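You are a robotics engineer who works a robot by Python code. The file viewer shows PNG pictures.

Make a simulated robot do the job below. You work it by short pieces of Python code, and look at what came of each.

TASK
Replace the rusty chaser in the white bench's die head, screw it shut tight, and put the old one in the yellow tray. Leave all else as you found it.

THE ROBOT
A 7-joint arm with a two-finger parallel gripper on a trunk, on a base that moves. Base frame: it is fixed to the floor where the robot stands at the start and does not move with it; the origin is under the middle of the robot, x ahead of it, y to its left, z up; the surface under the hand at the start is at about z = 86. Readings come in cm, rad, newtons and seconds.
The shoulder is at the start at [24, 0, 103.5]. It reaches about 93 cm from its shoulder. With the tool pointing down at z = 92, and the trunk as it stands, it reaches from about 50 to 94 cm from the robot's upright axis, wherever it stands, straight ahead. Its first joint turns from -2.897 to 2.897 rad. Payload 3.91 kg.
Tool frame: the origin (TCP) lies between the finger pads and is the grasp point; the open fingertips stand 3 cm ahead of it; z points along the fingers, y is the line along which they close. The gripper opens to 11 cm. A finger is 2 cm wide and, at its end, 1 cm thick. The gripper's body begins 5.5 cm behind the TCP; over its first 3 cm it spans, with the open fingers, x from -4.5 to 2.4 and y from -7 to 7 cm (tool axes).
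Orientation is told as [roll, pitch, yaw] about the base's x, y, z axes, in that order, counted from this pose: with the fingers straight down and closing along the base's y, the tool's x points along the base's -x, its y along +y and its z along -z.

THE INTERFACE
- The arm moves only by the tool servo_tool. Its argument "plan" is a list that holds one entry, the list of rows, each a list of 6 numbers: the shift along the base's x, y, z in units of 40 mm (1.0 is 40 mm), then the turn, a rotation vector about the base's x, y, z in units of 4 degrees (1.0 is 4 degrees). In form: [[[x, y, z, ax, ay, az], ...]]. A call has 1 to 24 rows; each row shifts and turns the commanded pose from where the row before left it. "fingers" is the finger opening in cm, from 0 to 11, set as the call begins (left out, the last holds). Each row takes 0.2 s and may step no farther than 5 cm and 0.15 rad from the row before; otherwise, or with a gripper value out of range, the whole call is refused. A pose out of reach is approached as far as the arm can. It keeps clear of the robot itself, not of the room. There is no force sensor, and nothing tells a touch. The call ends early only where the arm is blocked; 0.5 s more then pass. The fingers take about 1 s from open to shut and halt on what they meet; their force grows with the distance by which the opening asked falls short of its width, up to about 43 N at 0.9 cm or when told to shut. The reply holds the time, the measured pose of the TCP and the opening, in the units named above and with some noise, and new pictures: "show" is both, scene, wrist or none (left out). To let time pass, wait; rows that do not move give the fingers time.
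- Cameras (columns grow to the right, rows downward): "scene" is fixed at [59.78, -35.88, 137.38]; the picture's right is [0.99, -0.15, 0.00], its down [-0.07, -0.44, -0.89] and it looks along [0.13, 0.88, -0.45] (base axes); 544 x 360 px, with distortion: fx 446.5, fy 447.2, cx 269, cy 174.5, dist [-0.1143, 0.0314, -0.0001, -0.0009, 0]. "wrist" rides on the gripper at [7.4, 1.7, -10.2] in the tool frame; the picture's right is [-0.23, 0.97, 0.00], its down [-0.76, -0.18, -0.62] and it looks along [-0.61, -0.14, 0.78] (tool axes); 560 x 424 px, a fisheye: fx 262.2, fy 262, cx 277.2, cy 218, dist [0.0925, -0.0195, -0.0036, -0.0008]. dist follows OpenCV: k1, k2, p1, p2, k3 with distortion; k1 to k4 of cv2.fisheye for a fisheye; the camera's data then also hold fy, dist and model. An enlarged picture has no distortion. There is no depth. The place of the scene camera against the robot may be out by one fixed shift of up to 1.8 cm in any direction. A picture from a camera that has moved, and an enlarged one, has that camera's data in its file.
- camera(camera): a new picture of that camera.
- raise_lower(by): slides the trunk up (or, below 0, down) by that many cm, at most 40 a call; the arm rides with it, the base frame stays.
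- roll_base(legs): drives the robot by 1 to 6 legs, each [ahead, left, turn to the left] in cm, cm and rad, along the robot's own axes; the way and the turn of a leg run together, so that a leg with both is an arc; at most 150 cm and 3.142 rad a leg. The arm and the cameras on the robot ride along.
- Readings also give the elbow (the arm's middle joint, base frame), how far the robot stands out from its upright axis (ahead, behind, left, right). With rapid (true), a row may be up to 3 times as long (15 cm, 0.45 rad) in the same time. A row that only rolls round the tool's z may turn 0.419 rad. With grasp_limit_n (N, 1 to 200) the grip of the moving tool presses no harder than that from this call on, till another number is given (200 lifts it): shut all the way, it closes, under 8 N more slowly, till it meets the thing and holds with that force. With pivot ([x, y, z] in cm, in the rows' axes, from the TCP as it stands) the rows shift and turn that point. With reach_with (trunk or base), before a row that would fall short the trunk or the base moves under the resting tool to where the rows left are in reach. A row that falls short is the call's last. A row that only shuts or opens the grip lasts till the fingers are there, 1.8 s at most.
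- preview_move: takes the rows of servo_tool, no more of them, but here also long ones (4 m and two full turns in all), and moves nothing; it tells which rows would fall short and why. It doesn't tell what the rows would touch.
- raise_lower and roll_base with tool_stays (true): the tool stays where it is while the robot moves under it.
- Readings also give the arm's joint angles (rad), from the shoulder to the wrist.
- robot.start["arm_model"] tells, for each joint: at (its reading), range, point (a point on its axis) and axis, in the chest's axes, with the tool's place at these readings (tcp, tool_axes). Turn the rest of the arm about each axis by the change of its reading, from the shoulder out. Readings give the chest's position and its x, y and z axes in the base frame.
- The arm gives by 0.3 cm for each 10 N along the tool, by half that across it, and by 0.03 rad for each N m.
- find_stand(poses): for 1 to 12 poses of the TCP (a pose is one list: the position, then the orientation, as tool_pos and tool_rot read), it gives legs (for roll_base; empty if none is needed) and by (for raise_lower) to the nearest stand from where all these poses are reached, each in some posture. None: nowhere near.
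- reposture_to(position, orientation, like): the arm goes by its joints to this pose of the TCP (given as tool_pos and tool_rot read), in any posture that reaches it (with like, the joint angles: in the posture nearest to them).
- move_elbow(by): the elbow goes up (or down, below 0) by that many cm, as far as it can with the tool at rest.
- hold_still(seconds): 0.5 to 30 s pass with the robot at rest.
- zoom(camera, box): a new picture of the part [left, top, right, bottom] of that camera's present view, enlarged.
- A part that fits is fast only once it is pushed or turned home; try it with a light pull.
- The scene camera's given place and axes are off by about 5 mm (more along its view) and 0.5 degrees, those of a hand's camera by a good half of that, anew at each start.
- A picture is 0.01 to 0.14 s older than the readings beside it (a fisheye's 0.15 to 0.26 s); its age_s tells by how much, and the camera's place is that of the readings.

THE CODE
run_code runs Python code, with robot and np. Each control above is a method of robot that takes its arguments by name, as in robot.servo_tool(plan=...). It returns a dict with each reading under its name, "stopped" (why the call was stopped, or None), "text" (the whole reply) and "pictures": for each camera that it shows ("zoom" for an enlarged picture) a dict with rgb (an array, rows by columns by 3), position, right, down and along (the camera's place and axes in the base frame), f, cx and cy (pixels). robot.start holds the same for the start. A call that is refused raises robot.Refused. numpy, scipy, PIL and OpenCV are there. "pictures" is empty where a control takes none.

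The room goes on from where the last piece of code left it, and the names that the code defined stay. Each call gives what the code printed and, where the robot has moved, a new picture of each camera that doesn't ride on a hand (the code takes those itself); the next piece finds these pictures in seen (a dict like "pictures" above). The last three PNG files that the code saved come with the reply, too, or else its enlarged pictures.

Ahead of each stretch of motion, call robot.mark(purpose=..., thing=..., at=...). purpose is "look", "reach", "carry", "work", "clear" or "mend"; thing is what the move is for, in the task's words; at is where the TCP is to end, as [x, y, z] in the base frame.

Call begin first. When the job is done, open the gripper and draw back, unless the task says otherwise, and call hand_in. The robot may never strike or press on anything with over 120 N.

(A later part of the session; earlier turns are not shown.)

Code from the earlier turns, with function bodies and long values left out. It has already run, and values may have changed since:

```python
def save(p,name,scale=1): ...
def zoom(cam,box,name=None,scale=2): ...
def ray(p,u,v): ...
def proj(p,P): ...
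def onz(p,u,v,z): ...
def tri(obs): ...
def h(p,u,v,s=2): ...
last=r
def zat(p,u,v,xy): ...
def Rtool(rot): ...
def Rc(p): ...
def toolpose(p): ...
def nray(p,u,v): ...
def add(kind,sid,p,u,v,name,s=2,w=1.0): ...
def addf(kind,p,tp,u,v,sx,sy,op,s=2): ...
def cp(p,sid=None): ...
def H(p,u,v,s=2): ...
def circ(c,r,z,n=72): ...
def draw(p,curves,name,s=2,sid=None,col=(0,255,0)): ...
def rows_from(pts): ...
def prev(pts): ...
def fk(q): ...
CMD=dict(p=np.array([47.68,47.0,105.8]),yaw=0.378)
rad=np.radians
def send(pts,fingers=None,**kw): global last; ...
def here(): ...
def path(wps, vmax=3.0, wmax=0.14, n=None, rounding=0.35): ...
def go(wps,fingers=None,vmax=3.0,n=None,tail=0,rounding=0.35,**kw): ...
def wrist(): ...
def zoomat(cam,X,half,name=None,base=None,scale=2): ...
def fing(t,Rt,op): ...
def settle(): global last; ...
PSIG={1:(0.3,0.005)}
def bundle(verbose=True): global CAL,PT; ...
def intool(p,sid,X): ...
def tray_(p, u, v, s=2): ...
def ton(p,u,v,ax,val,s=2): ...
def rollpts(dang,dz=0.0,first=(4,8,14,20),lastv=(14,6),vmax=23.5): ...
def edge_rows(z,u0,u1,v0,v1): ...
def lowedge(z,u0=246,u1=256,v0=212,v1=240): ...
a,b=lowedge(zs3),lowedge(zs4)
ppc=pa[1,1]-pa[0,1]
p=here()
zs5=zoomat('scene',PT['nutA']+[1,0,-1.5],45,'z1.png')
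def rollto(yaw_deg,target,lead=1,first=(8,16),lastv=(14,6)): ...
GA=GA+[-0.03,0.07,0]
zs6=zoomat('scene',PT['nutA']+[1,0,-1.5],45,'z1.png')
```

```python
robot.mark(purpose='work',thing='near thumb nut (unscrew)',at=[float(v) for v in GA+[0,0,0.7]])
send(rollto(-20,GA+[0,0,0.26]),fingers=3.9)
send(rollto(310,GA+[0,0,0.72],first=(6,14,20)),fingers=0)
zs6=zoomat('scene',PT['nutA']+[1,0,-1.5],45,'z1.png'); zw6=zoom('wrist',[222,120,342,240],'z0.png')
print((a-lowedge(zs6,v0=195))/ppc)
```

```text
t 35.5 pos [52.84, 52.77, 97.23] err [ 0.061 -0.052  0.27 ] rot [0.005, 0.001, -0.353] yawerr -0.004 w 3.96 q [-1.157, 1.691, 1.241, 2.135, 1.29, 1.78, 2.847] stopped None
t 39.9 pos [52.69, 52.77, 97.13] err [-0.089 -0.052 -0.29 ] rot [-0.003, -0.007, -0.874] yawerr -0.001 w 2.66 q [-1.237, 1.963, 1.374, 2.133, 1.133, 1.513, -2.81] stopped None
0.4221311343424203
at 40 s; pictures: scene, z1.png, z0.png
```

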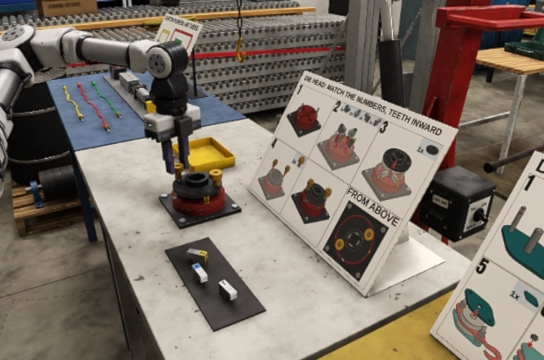

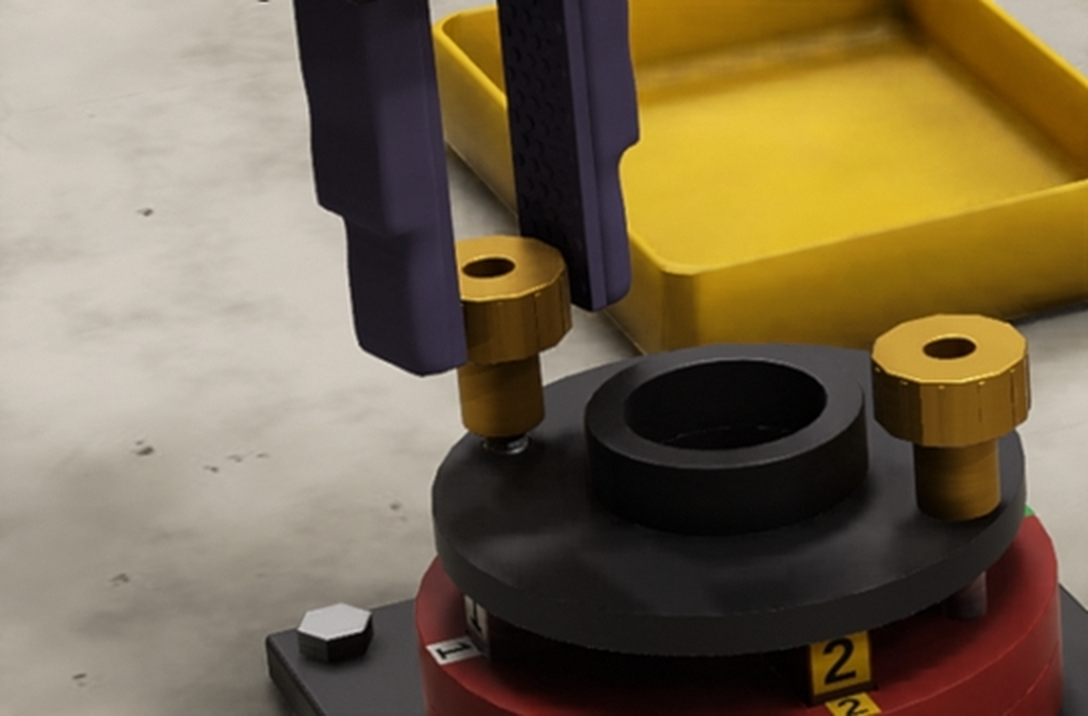

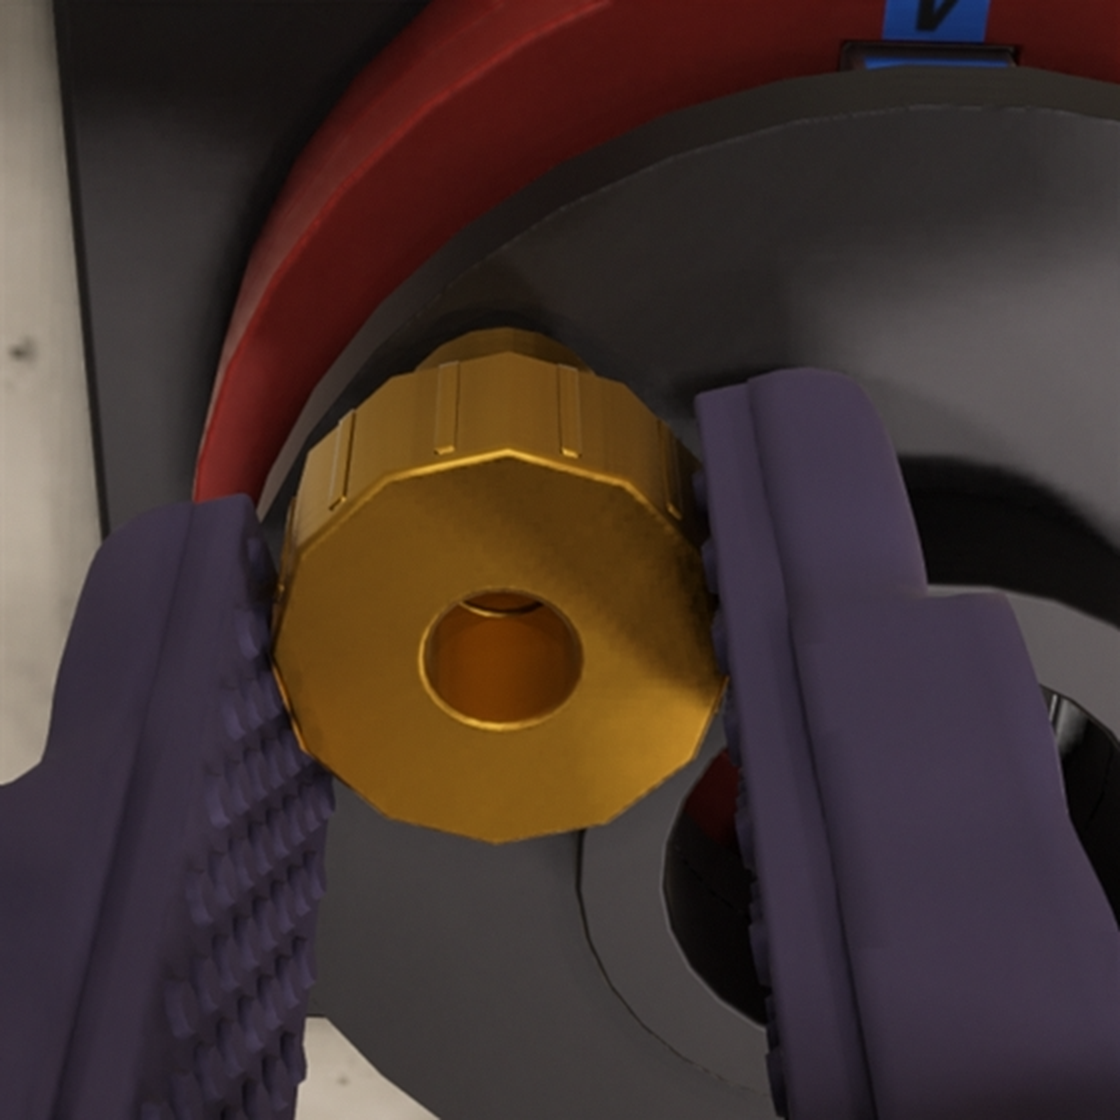

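```python
robot.mark(purpose='work',thing='near thumb nut (unscrew)',at=[float(v) for v in GA+[0,0,0.6]])
send(rollto(-20,GA+[0,0,0.10]),fingers=3.9)
send(rollto(310,GA+[0,0,0.56],first=(6,14,20)),fingers=0)
zs6=zoomat('scene',PT['nutA']+[1,0,-1.5],45,'z1.png'); zw6=zoom('wrist',[222,120,342,240],'z0.png')
print((a-lowedge(zs6,v0=190))/ppc)
```

```text
t 44.4 pos [52.84, 52.73, 96.7] err [ 0.061 -0.092 -0.1  ] rot [0.003, -0.002, -0.35] yawerr -0.001 w 3.92 q [-1.157, 1.691, 1.248, 2.135, 1.295, 1.773, 2.845] stopped None
t 48.9 pos [52.88, 52.72, 97.23] err [ 0.101 -0.102 -0.03 ] rot [-0.001, 0.0, -0.875] yawerr -0.002 w 2.63 q [-1.237, 1.995, 1.381, 2.124, 1.112, 1.501, -2.8] stopped None
0.8633917237581891
at 49 s; pictures: scene, z1.png, z0.png
```

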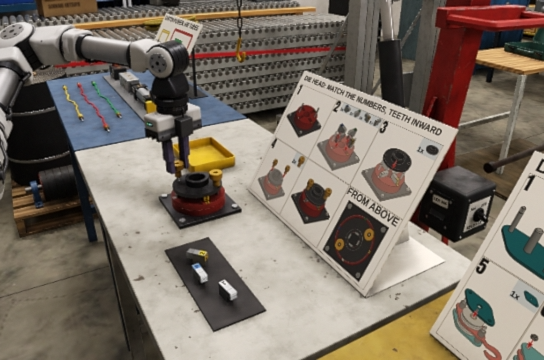

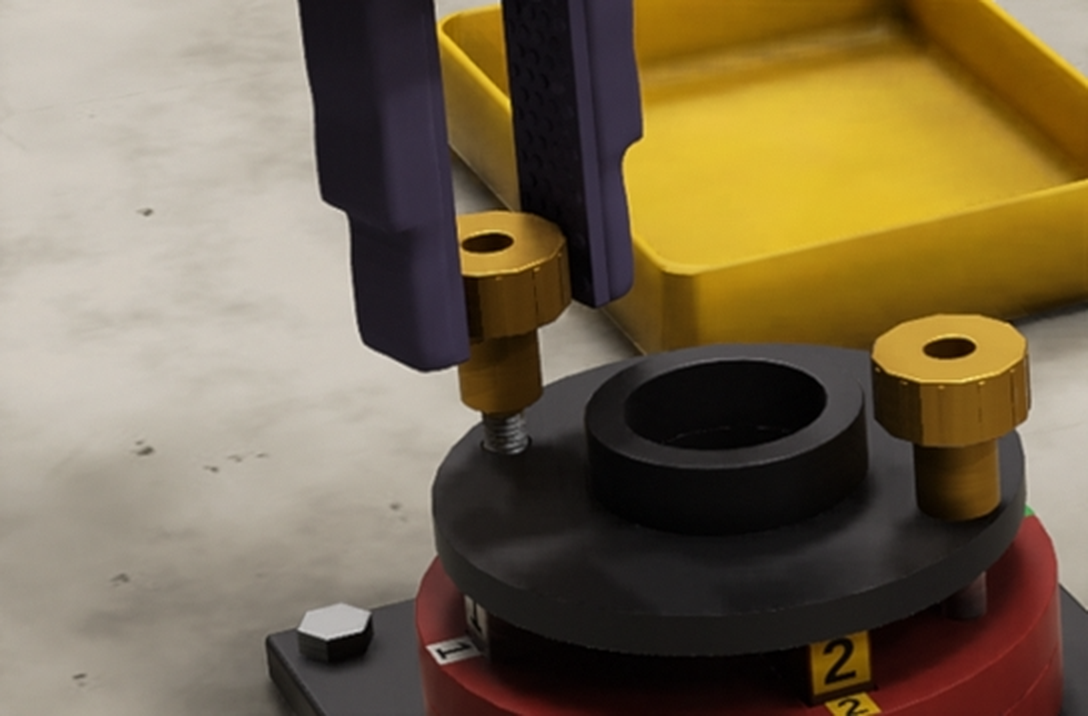

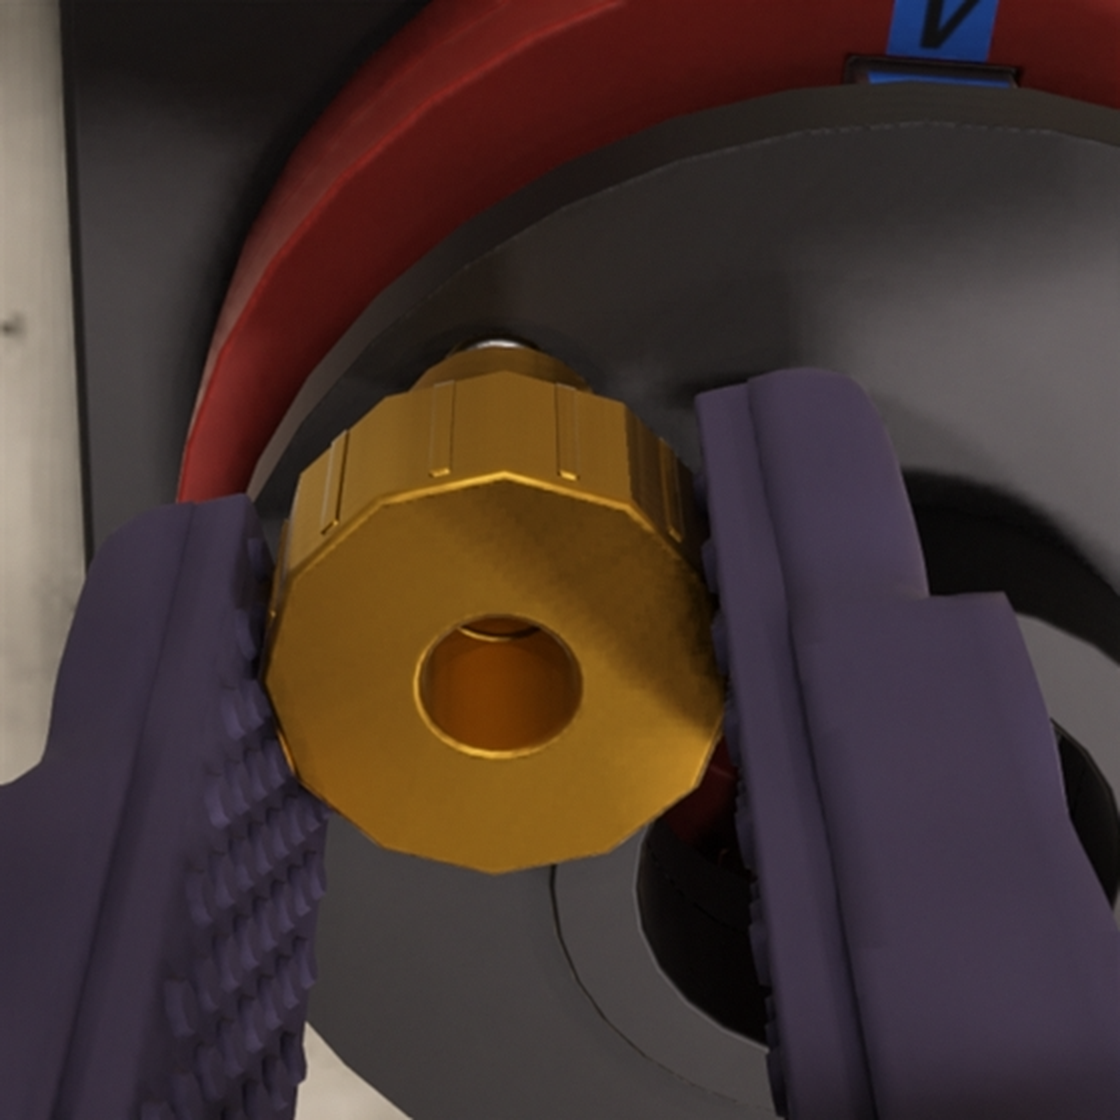

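```python
TH=0.366; nv=np.array([np.cos(TH),np.sin(TH),0]); tv=np.array([-np.sin(TH),np.cos(TH),0]); C0=(PT['nutA']+PT['nutB'])/2
def bench(n,t,z): q=C0+n*nv+t*tv; return np.array([q[0],q[1],z])
PA=bench(-10.5,5,90.5); print(PA)
p=here(); prev([p+[0,0,2.4,0],(PA[0],PA[1],98,rad(200)),(PA[0],PA[1],90.4,rad(150)),(PA[0],PA[1],98,rad(120))])
robot.mark(purpose='carry',thing='near thumb nut',at=[float(v) for v in PA])
go([p+[0,0,2.4,0]],n=4)
zs7=zoomat('scene',PT['nutA']+[1,0,-0.5],45,'z1.png')
```

```text
[45.164 52.052 90.5  ]
every row is in reach
t 50.2 pos [52.89, 52.74, 99.6] err [ 0.111 -0.082 -0.06 ] rot [0.001, 0.003, -0.878] yawerr -0.005 w 2.63 q [-1.223, 1.951, 1.304, 2.096, 1.11, 1.599, -2.817] stopped None
at 50 s; pictures: scene, z1.png
```

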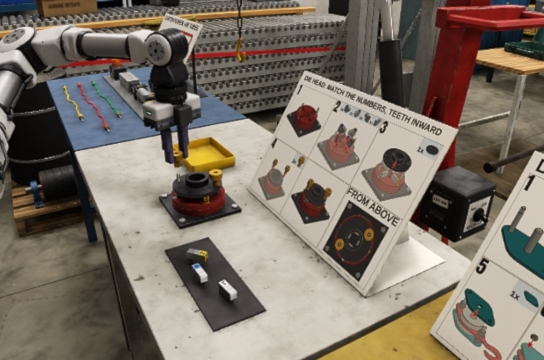

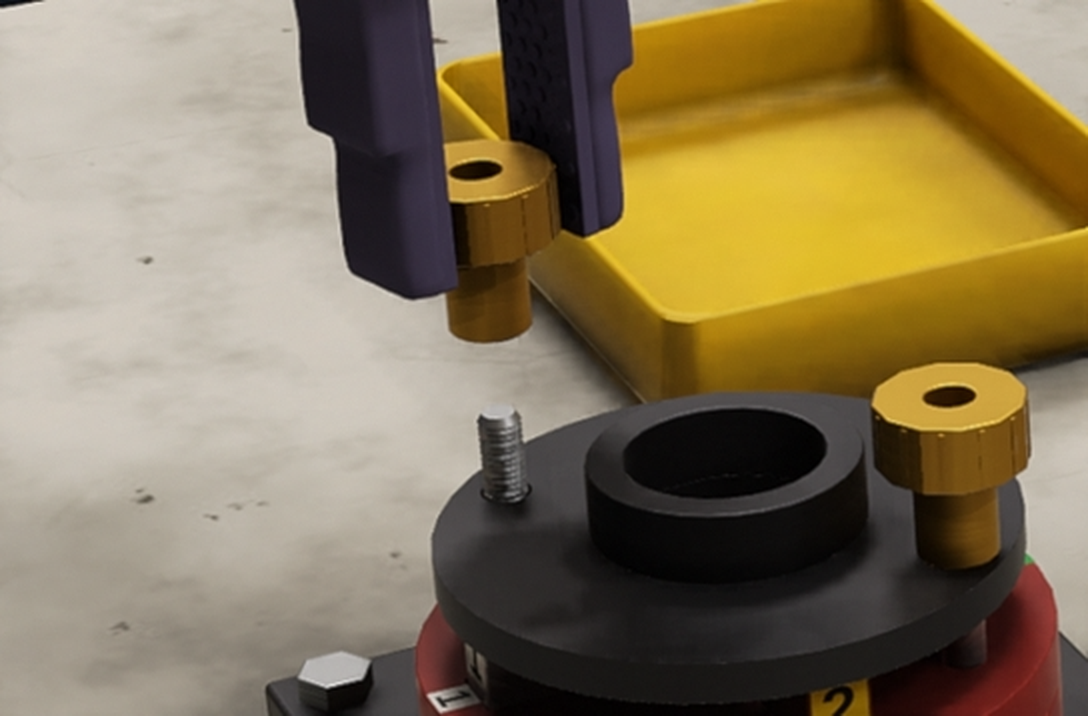

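```python
def fly(wps,fingers=None,vmax=3.0,wmax=0.27,tail=0,rounding=0.35,**kw):
    pts=path(wps,vmax=vmax,wmax=wmax,rounding=rounding); pts+=[pts[-1]]*tail
    d=np.diff(np.array([here()]+pts),axis=0); assert len(pts)<=24,len(pts)
    if np.abs(d[:,3]).max()>0.149: kw['rapid']=True
    return send(pts,fingers,**kw)
fly([(PA[0],PA[1],99.0,rad(235)),(PA[0],PA[1],91.8,rad(160))],vmax=2.0,rounding=0.4)
go([(PA[0],PA[1],90.45,rad(160))],n=4)
zs8=zoomat('scene',[PA[0],PA[1],88.5],40,'z1.png'); zw8=zoom('wrist',[222,120,342,240],'z0.png')
draw(zs8,[circ(PA,0.75,85.96),circ(PA,1.38,88.96)],'z1.png')
```

```text
t 53.0 pos [45.09, 52.0, 92.01] err [-0.074 -0.052  0.21 ] rot [0.0, -0.005, 2.797] yawerr 0.004 w 2.63 q [-1.374, 1.662, 1.309, 2.396, 1.314, 1.684, -0.325] stopped None
t 54.2 pos [45.15, 52.0, 90.66] err [-0.014 -0.052  0.21 ] rot [0.0, -0.004, 2.789] yawerr -0.004 w 2.63 q [-1.377, 1.646, 1.344, 2.405, 1.351, 1.669, -0.316] stopped None
at 54 s; pictures: scene, z0.png, z1.png
```

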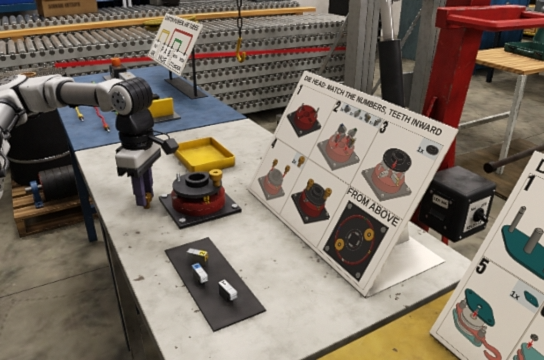

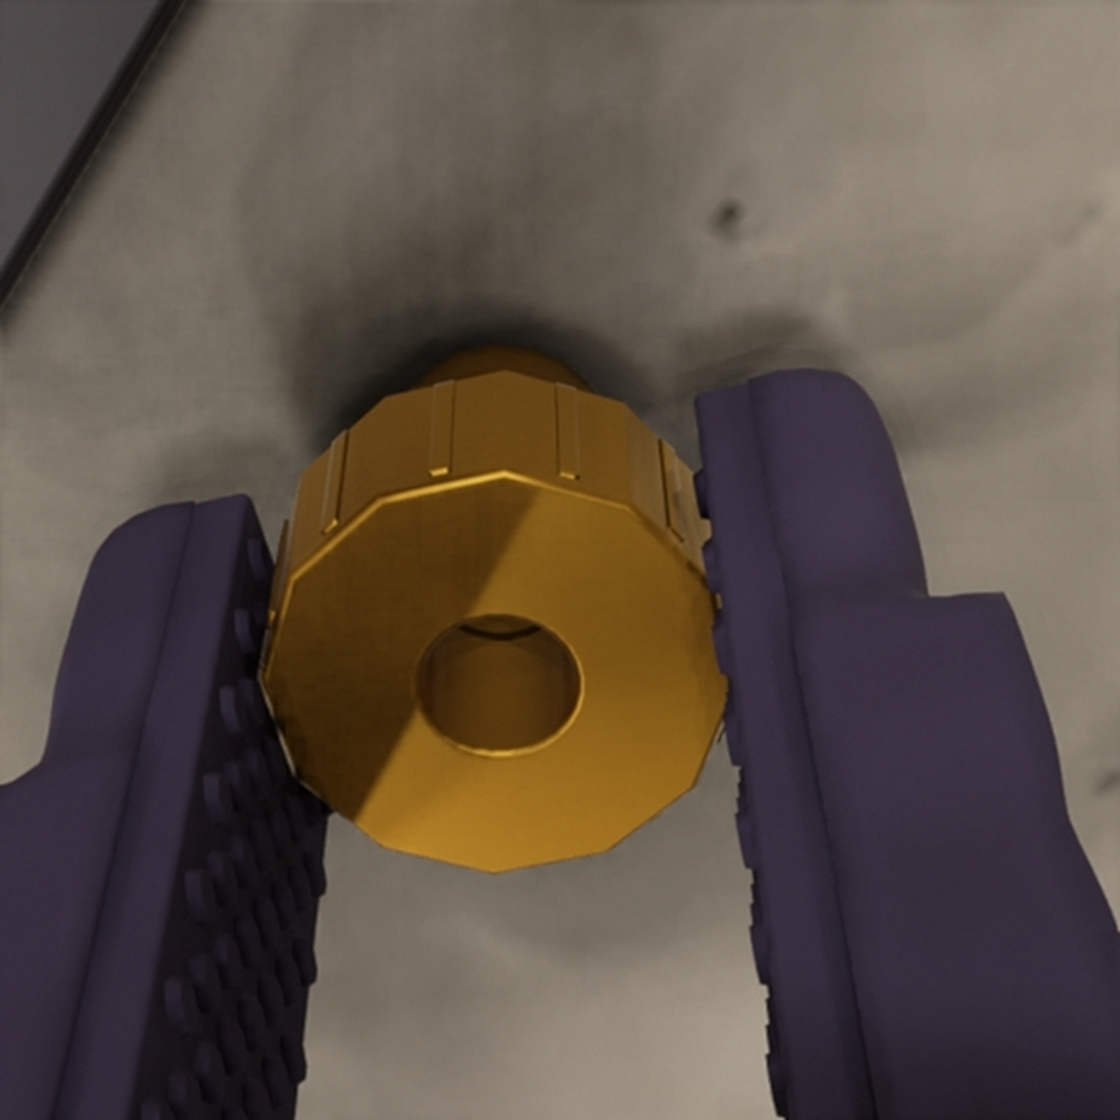

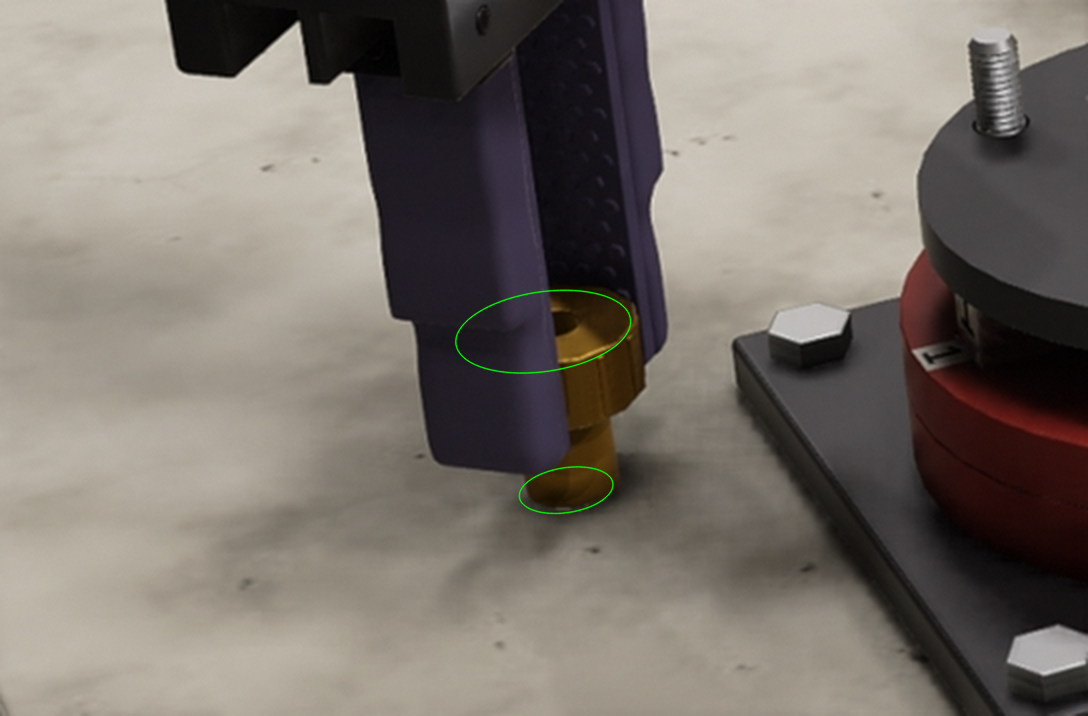

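```python
p=here(); send([p+[0,0,-0.14,0],p+[0,0,-0.24,0]])
PA_cmd=here().copy(); PA_read=last['tool_pos']
robot.mark(purpose='clear',thing='near thumb nut',at=[float(PA[0]),float(PA[1]),93.5])
p=here(); send([p,p+[0,0,0.6,0],p+[0,0,2.0,0],p+[0,0,3.6,0]],fingers=4.2)
zs9=zoomat('scene',[PA[0],PA[1],88.5],40,'z1.png')
GB=GA+(PT['nutB']-PT['nutA']); print(GA,GB)
prev([(PA[0]+1,PA[1],100,rad(110)),(GB[0],GB[1],100,rad(-8)),(GB[0],GB[1],96.7,rad(-8)),(GB[0],GB[1],96.7,rad(-20)),(GB[0],GB[1],96.7,rad(150)),(GB[0],GB[1],96.7,rad(310))])
```

```text
t 54.8 pos [45.14, 52.0, 90.66] err [-0.024 -0.052  0.45 ] rot [0.0, -0.004, 2.789] yawerr -0.004 w 2.63 q [-1.375, 1.646, 1.346, 2.405, 1.353, 1.669, -0.318] stopped None
t 56.5 pos [45.08, 51.98, 93.88] err [-0.084 -0.072  0.07 ] rot [0.0, -0.004, 2.789] yawerr -0.004 w 4.24 q [-1.372, 1.686, 1.255, 2.377, 1.26, 1.703, -0.312] stopped None
[52.779 52.822 96.7  ] [60.863 49.275 96.699]
every row is in reach
at 57 s; pictures: scene, z1.png
```

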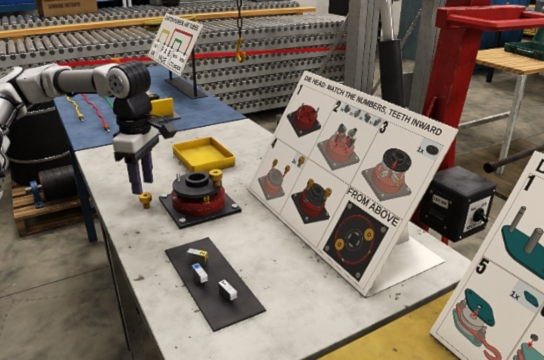

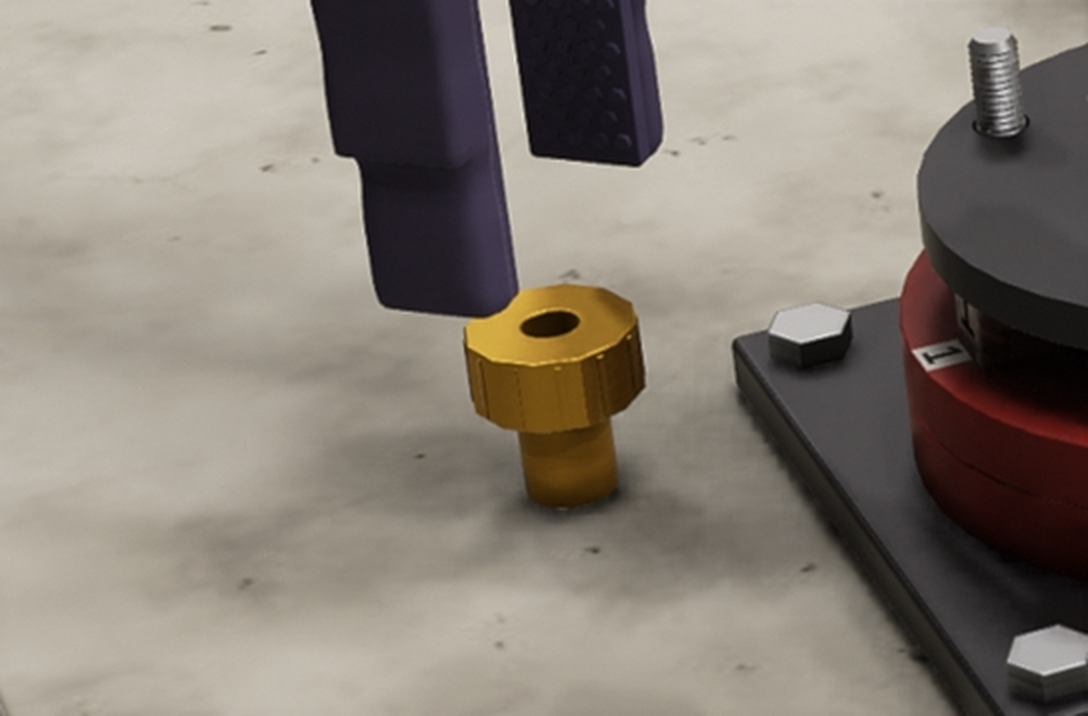

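```python
robot.mark(purpose='reach',thing='far thumb nut',at=[float(v) for v in GB])
fly([(PA[0]+0.5,PA[1],100.3,rad(105)),(GB[0],GB[1],99.5,rad(-7.5))],vmax=2.5,rounding=0.45)
w5=settle(); zw5=zoomat('wrist',PT['nutB'],70,'z0.png',w5); zw5b=zoom('wrist',[140,0,400,260],'z1.png')
print(toolpose(w5)[0])
for n in ('nutB',): print(n,(proj(cp(zw5),PT[n])[0]+.5)*2-.5)
for n in ('hub','boltNL','boltNR','boltFR','boltFL','nutB'): print(n,(proj(cp(zw5b),PT[n])[0]+.5)*2-.5)
```

```text
t 59.6 pos [60.82, 49.32, 99.62] err [-0.043  0.045  0.12 ] rot [-0.002, 0.003, -0.134] yawerr -0.003 w 4.24 q [-0.915, 1.81, 1.302, 1.892, 1.251, 1.744, 2.616] stopped None
rest: pos [60.82, 49.29, 99.61] err [-0.043  0.015  0.11 ] rot [-0.001, 0.001, -0.132] w 4.24
[60.83  49.151 99.63 ]
nutB [555.171 593.693]
hub [617.968 508.82 ]
boltNL [ 644.309 -111.903]
boltNR [244.45  442.413]
boltFR [592.428 796.932]
boltFL [974.135 483.542]
nutB [605.045 786.625]
at 60 s; pictures: scene, z0.png, z1.png
```

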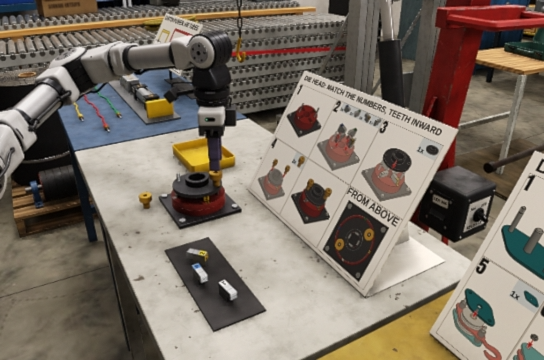

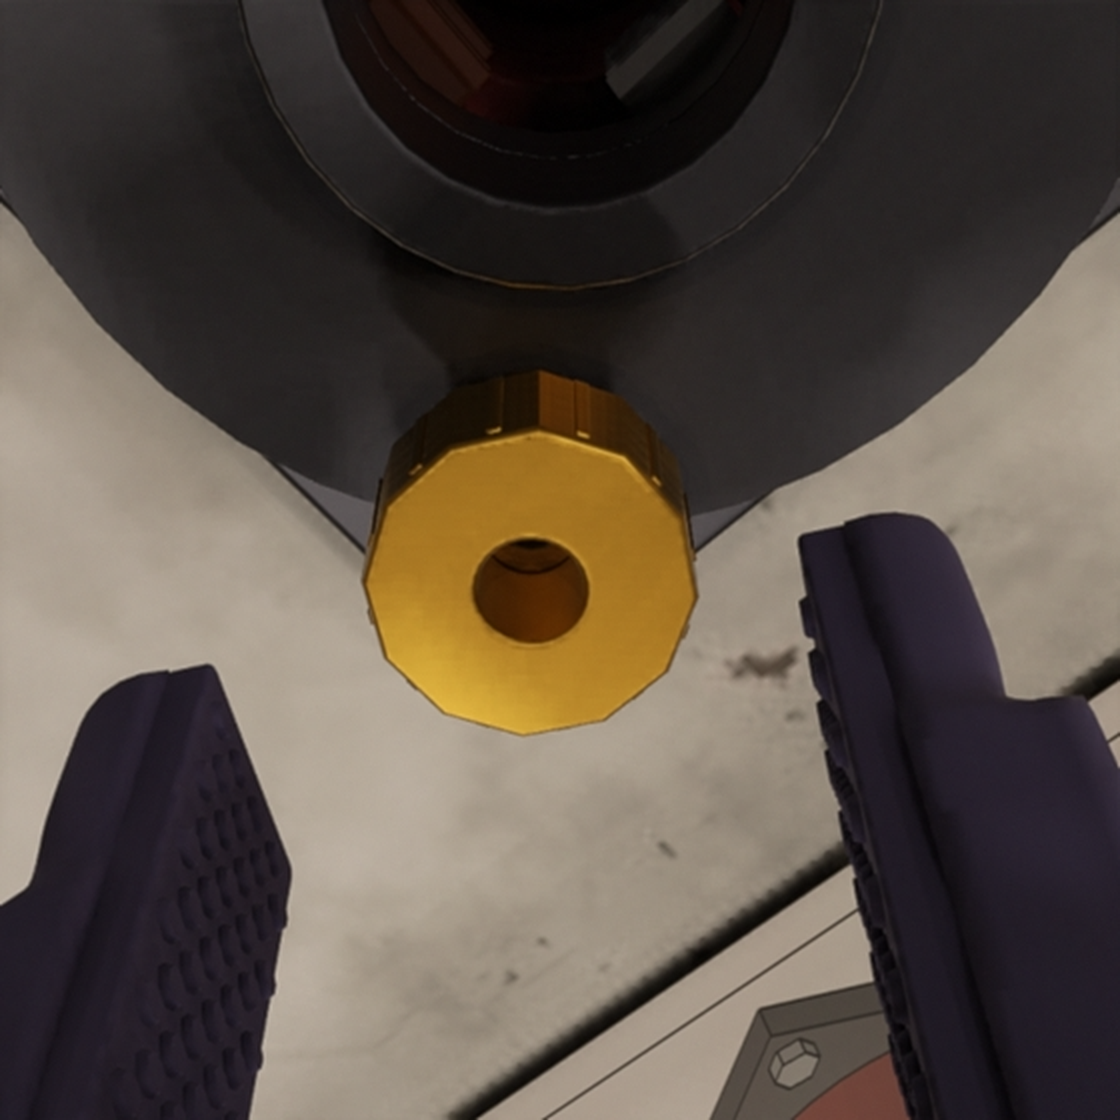

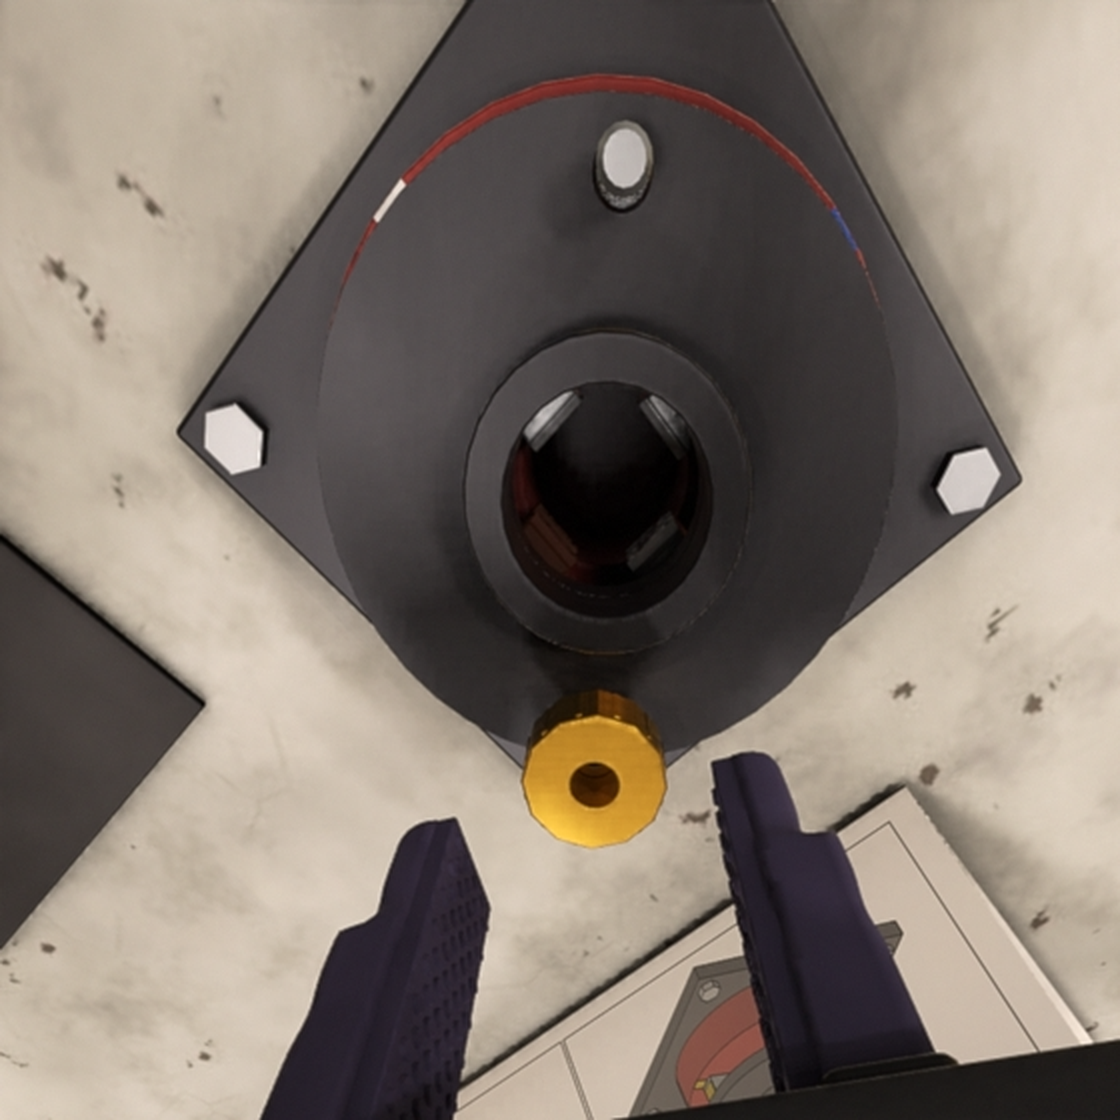

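```python
add('w',5,zw5,530,590,'nutB')
for n,uv in dict(hub=(607,497),boltNR=(234,438),boltFL=(967,481),plNR=(178,432),m4=(204,705),studA=(624,157)).items(): add('w',5,zw5b,*uv,n)
add('s',0,zs7,498,411,'studA'); add('s',0,zs9,991,35,'studA')
for k in (2,3,5): PSIG[k]=(0.1,0.002)
bundle(['nutA','nutB','hub','lab1','T_s1','c2a','c2b','studA'])
t,e,d=intool(w5,5,PT['nutB']); print(t,e,d)
print(ton(zw5,530,590,2,-d[2]))
```

```text
cost 31.52480618428561 scene [-0.314  1.     1.581  0.002 -0.003 -0.002] 
wrist [ 0.072 -0.027  0.166  0.007 -0.004  0.002] in tool [-0.097  0.051  0.147] 
g [-0.031  0.117 -0.025  0.003]
0 [-0.01  0.01 -0.03] [0.  0.4 0. ]
1 [ 0.32 -0.11  0.06] [ 2.9 -0.9 -3.9]
2 [-0.06  0.04 -0.03] [-1.  -0.4  0.1]
3 [ 0.    0.05 -0.02] [-0.5 -0.4 -0.4]
5 [0.11 0.03 0.11] [1.3 0.3 0.6]
[('s', 0, 'hub', 2.5)]
T_s1 [63.808 27.599 86.005] [0.083 0.071 0.116]
c2a [57.682 28.742 88.991] [0.072 0.068 0.112]
c2b [58.195 29.748 88.975] [0.072 0.067 0.112]
hub [56.576 51.116 93.193] [0.063 0.06  0.112]
lab1 [51.692 49.117 89.637] [0.062 0.06  0.117]
nutA [52.662 52.848 94.898] [0.062 0.06  0.11 ]
nutB [60.741 49.301 94.893] [0.069 0.06  0.109]
studA [52.659 52.835 93.433] [0.062 0.064 0.116]
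[60.943 49.229 99.558] [-0.001  0.003 -0.131] [-0.202  0.072 -4.665]
[0.185 0.039 4.665]
at 60 s; pictures: none, as the robot has not moved
```

```python
GB=CMD['p']+np.array([-0.2,0.05,-3.0]); print(GB)
robot.mark(purpose='reach',thing='far thumb nut',at=[float(v) for v in GB])
go([(*GB,rad(-7.5))],n=4)
zb0=zoomat('scene',PT['nutB']+[-1,0,-1.5],45)
robot.mark(purpose='work',thing='far thumb nut (unscrew)',at=[float(v) for v in GB+[0,0,0.2]])
send(rollto(310,GB+[0,0,0.2],first=(4,8,14,20)),fingers=0)
zs6=zoomat('scene',PT['nutB']+[-1,0,-1.5],45,'z1.png'); zw6=zoom('wrist',[222,120,342,240],'z0.png'); save(zb0,'z2.png',2)
```

```text
[60.663 49.325 96.5  ]
t 61.2 pos [60.62, 49.44, 96.59] err [-0.043  0.115  0.09 ] rot [0.0, 0.002, -0.129] yawerr 0.002 w 4.24 q [-0.929, 1.773, 1.346, 1.932, 1.3, 1.707, 2.604] stopped None
t 65.7 pos [60.68, 49.38, 96.75] err [0.017 0.055 0.05 ] rot [0.001, 0.0, -0.87] yawerr 0.003 w 2.65 q [-0.96, 1.962, 1.47, 1.936, 1.171, 1.522, -2.876] stopped None
at 66 s; pictures: scene, z1.png, z0.png, z2.png
```

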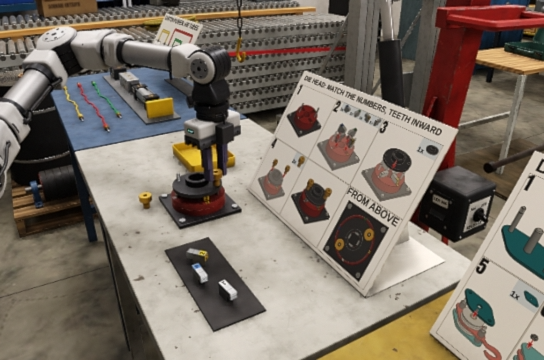

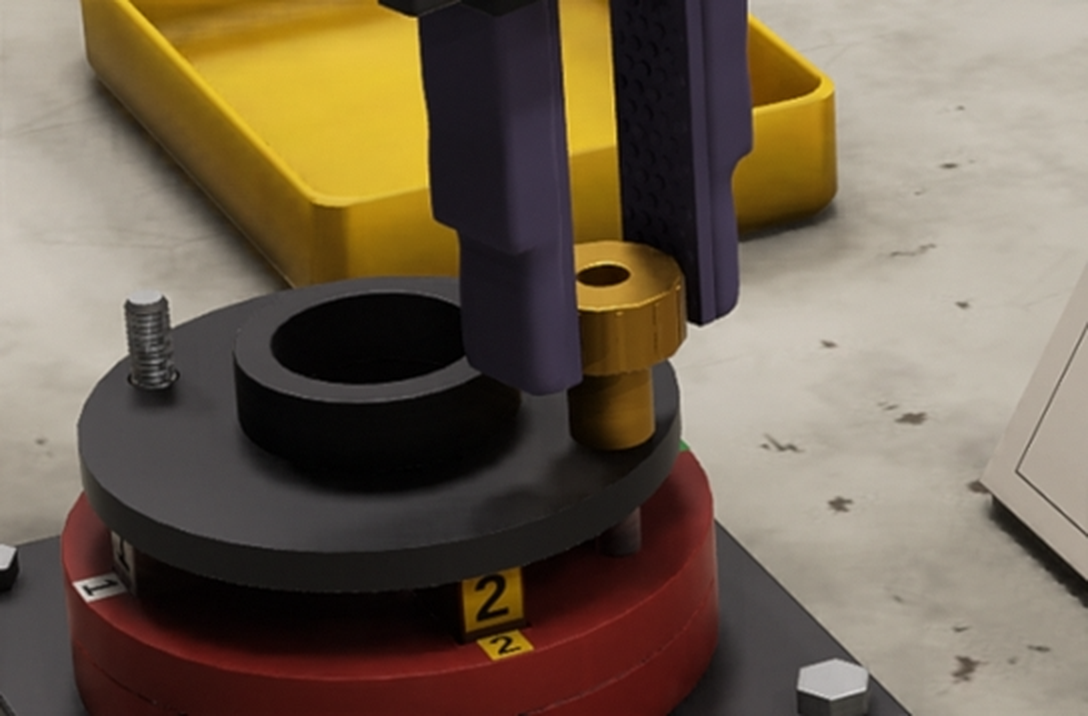

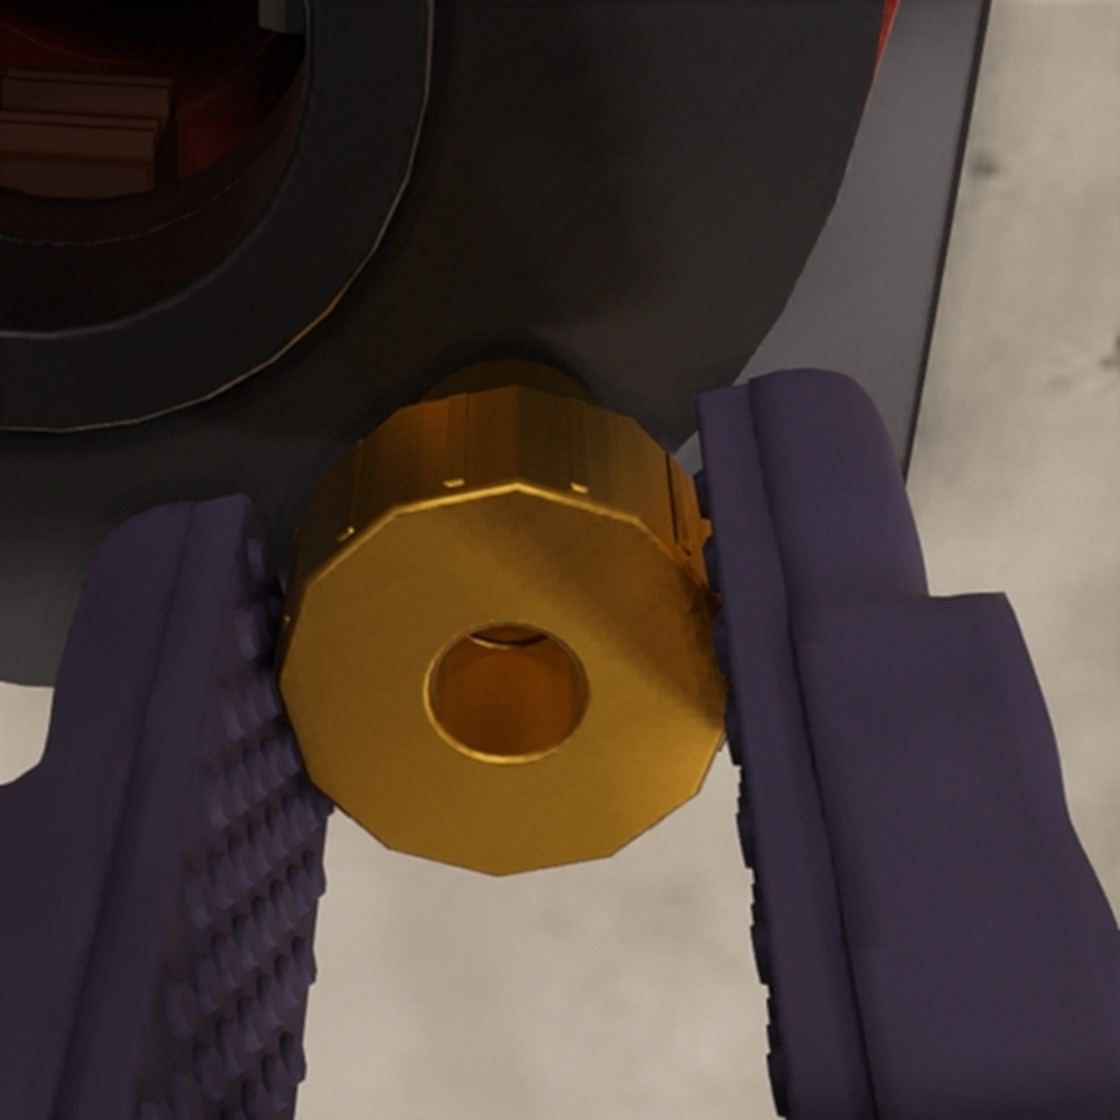

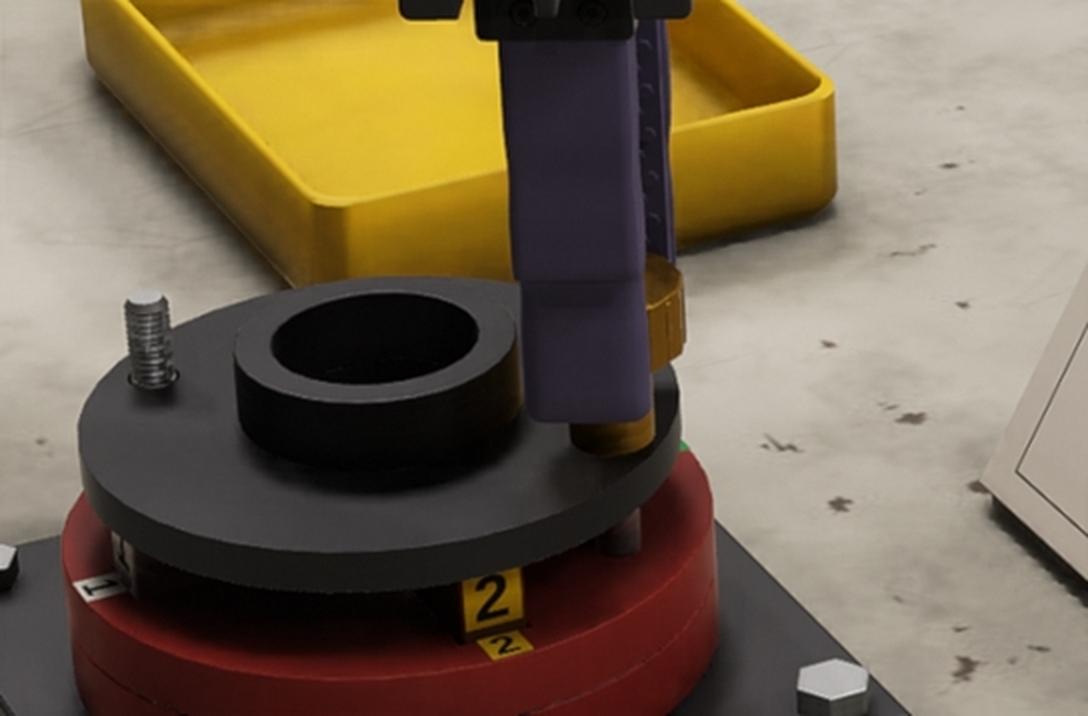

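```python
def riseB(z): 
    return (b0-lowedge(z,302,311,195,236))/ppcB
pa=proj(cp(zb0),[PT['nutB'],PT['nutB']+[0,0,-1]]); ppcB=pa[1,1]-pa[0,1]
b0=lowedge(zb0,302,311,214,236); print(b0,ppcB,riseB(zs6))
tot=317.5
for k in range(3):
    h0=tot/360*0.12
    robot.mark(purpose='work',thing='far thumb nut (unscrew)',at=[float(v) for v in GB+[0,0,h0+0.35]])
    r=send(rollto(-20,GB+[0,0,h0-0.03]),fingers=3.9)
    if r['stopped']: break
    r=send(rollto(310,GB+[0,0,h0+0.35],first=(6,14,20)),fingers=0); tot+=330
    zs6=zoomat('scene',PT['nutB']+[-1,0,-1.5],45,'z1.png'); rb=riseB(zs6); print('turned',tot,'rise',rb,'expected',tot/360*0.12)
    if r['stopped'] or abs(rb-tot/360*0.12)>0.12: break
zw6=zoom('wrist',[222,120,342,240],'z0.png')
```

```text
226.78787878787878 25.77582987539523 0.14143653015315458
t 70.1 pos [60.76, 49.22, 96.51] err [ 0.097 -0.105 -0.066] rot [-0.003, -0.003, -0.351] yawerr -0.002 w 3.93 q [-0.92, 1.73, 1.321, 1.936, 1.328, 1.738, 2.815] stopped None
t 74.6 pos [60.55, 49.39, 96.7] err [-0.113  0.065 -0.256] rot [-0.003, -0.002, -0.876] yawerr -0.003 w 2.62 q [-0.956, 1.932, 1.45, 1.934, 1.189, 1.55, -2.88] stopped None
turned 647.5 rise 0.2437783143825757 expected 0.21583333333333332
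t 79.1 pos [60.55, 49.38, 96.74] err [-0.113  0.055  0.054] rot [0.002, -0.001, -0.356] yawerr -0.007 w 3.93 q [-0.913, 1.714, 1.306, 1.934, 1.339, 1.761, 2.813] stopped None
t 83.6 pos [60.61, 49.21, 96.8] err [-0.053 -0.115 -0.266] rot [0.0, -0.001, -0.875] yawerr -0.002 w 2.6 q [-0.962, 1.979, 1.475, 1.932, 1.155, 1.511, -2.864] stopped None
turned 977.5 rise 0.33703664299338565 expected 0.3258333333333333
t 88.3 pos [60.57, 49.24, 96.83] err [-0.093 -0.085  0.034] rot [0.004, -0.002, -0.352] yawerr -0.003 w 3.95 q [-0.918, 1.735, 1.314, 1.934, 1.326, 1.747, 2.813] stopped None
t 92.9 pos [60.61, 49.25, 96.9] err [-0.053 -0.075 -0.276] rot [0.002, 0.003, -0.875] yawerr -0.002 w 2.64 q [-0.96, 1.95, 1.452, 1.932, 1.178, 1.545, -2.876] stopped None
turned 1307.5 rise 0.44053277801823537 expected 0.43583333333333335
at 93 s; pictures: scene, z1.png, z0.png
```

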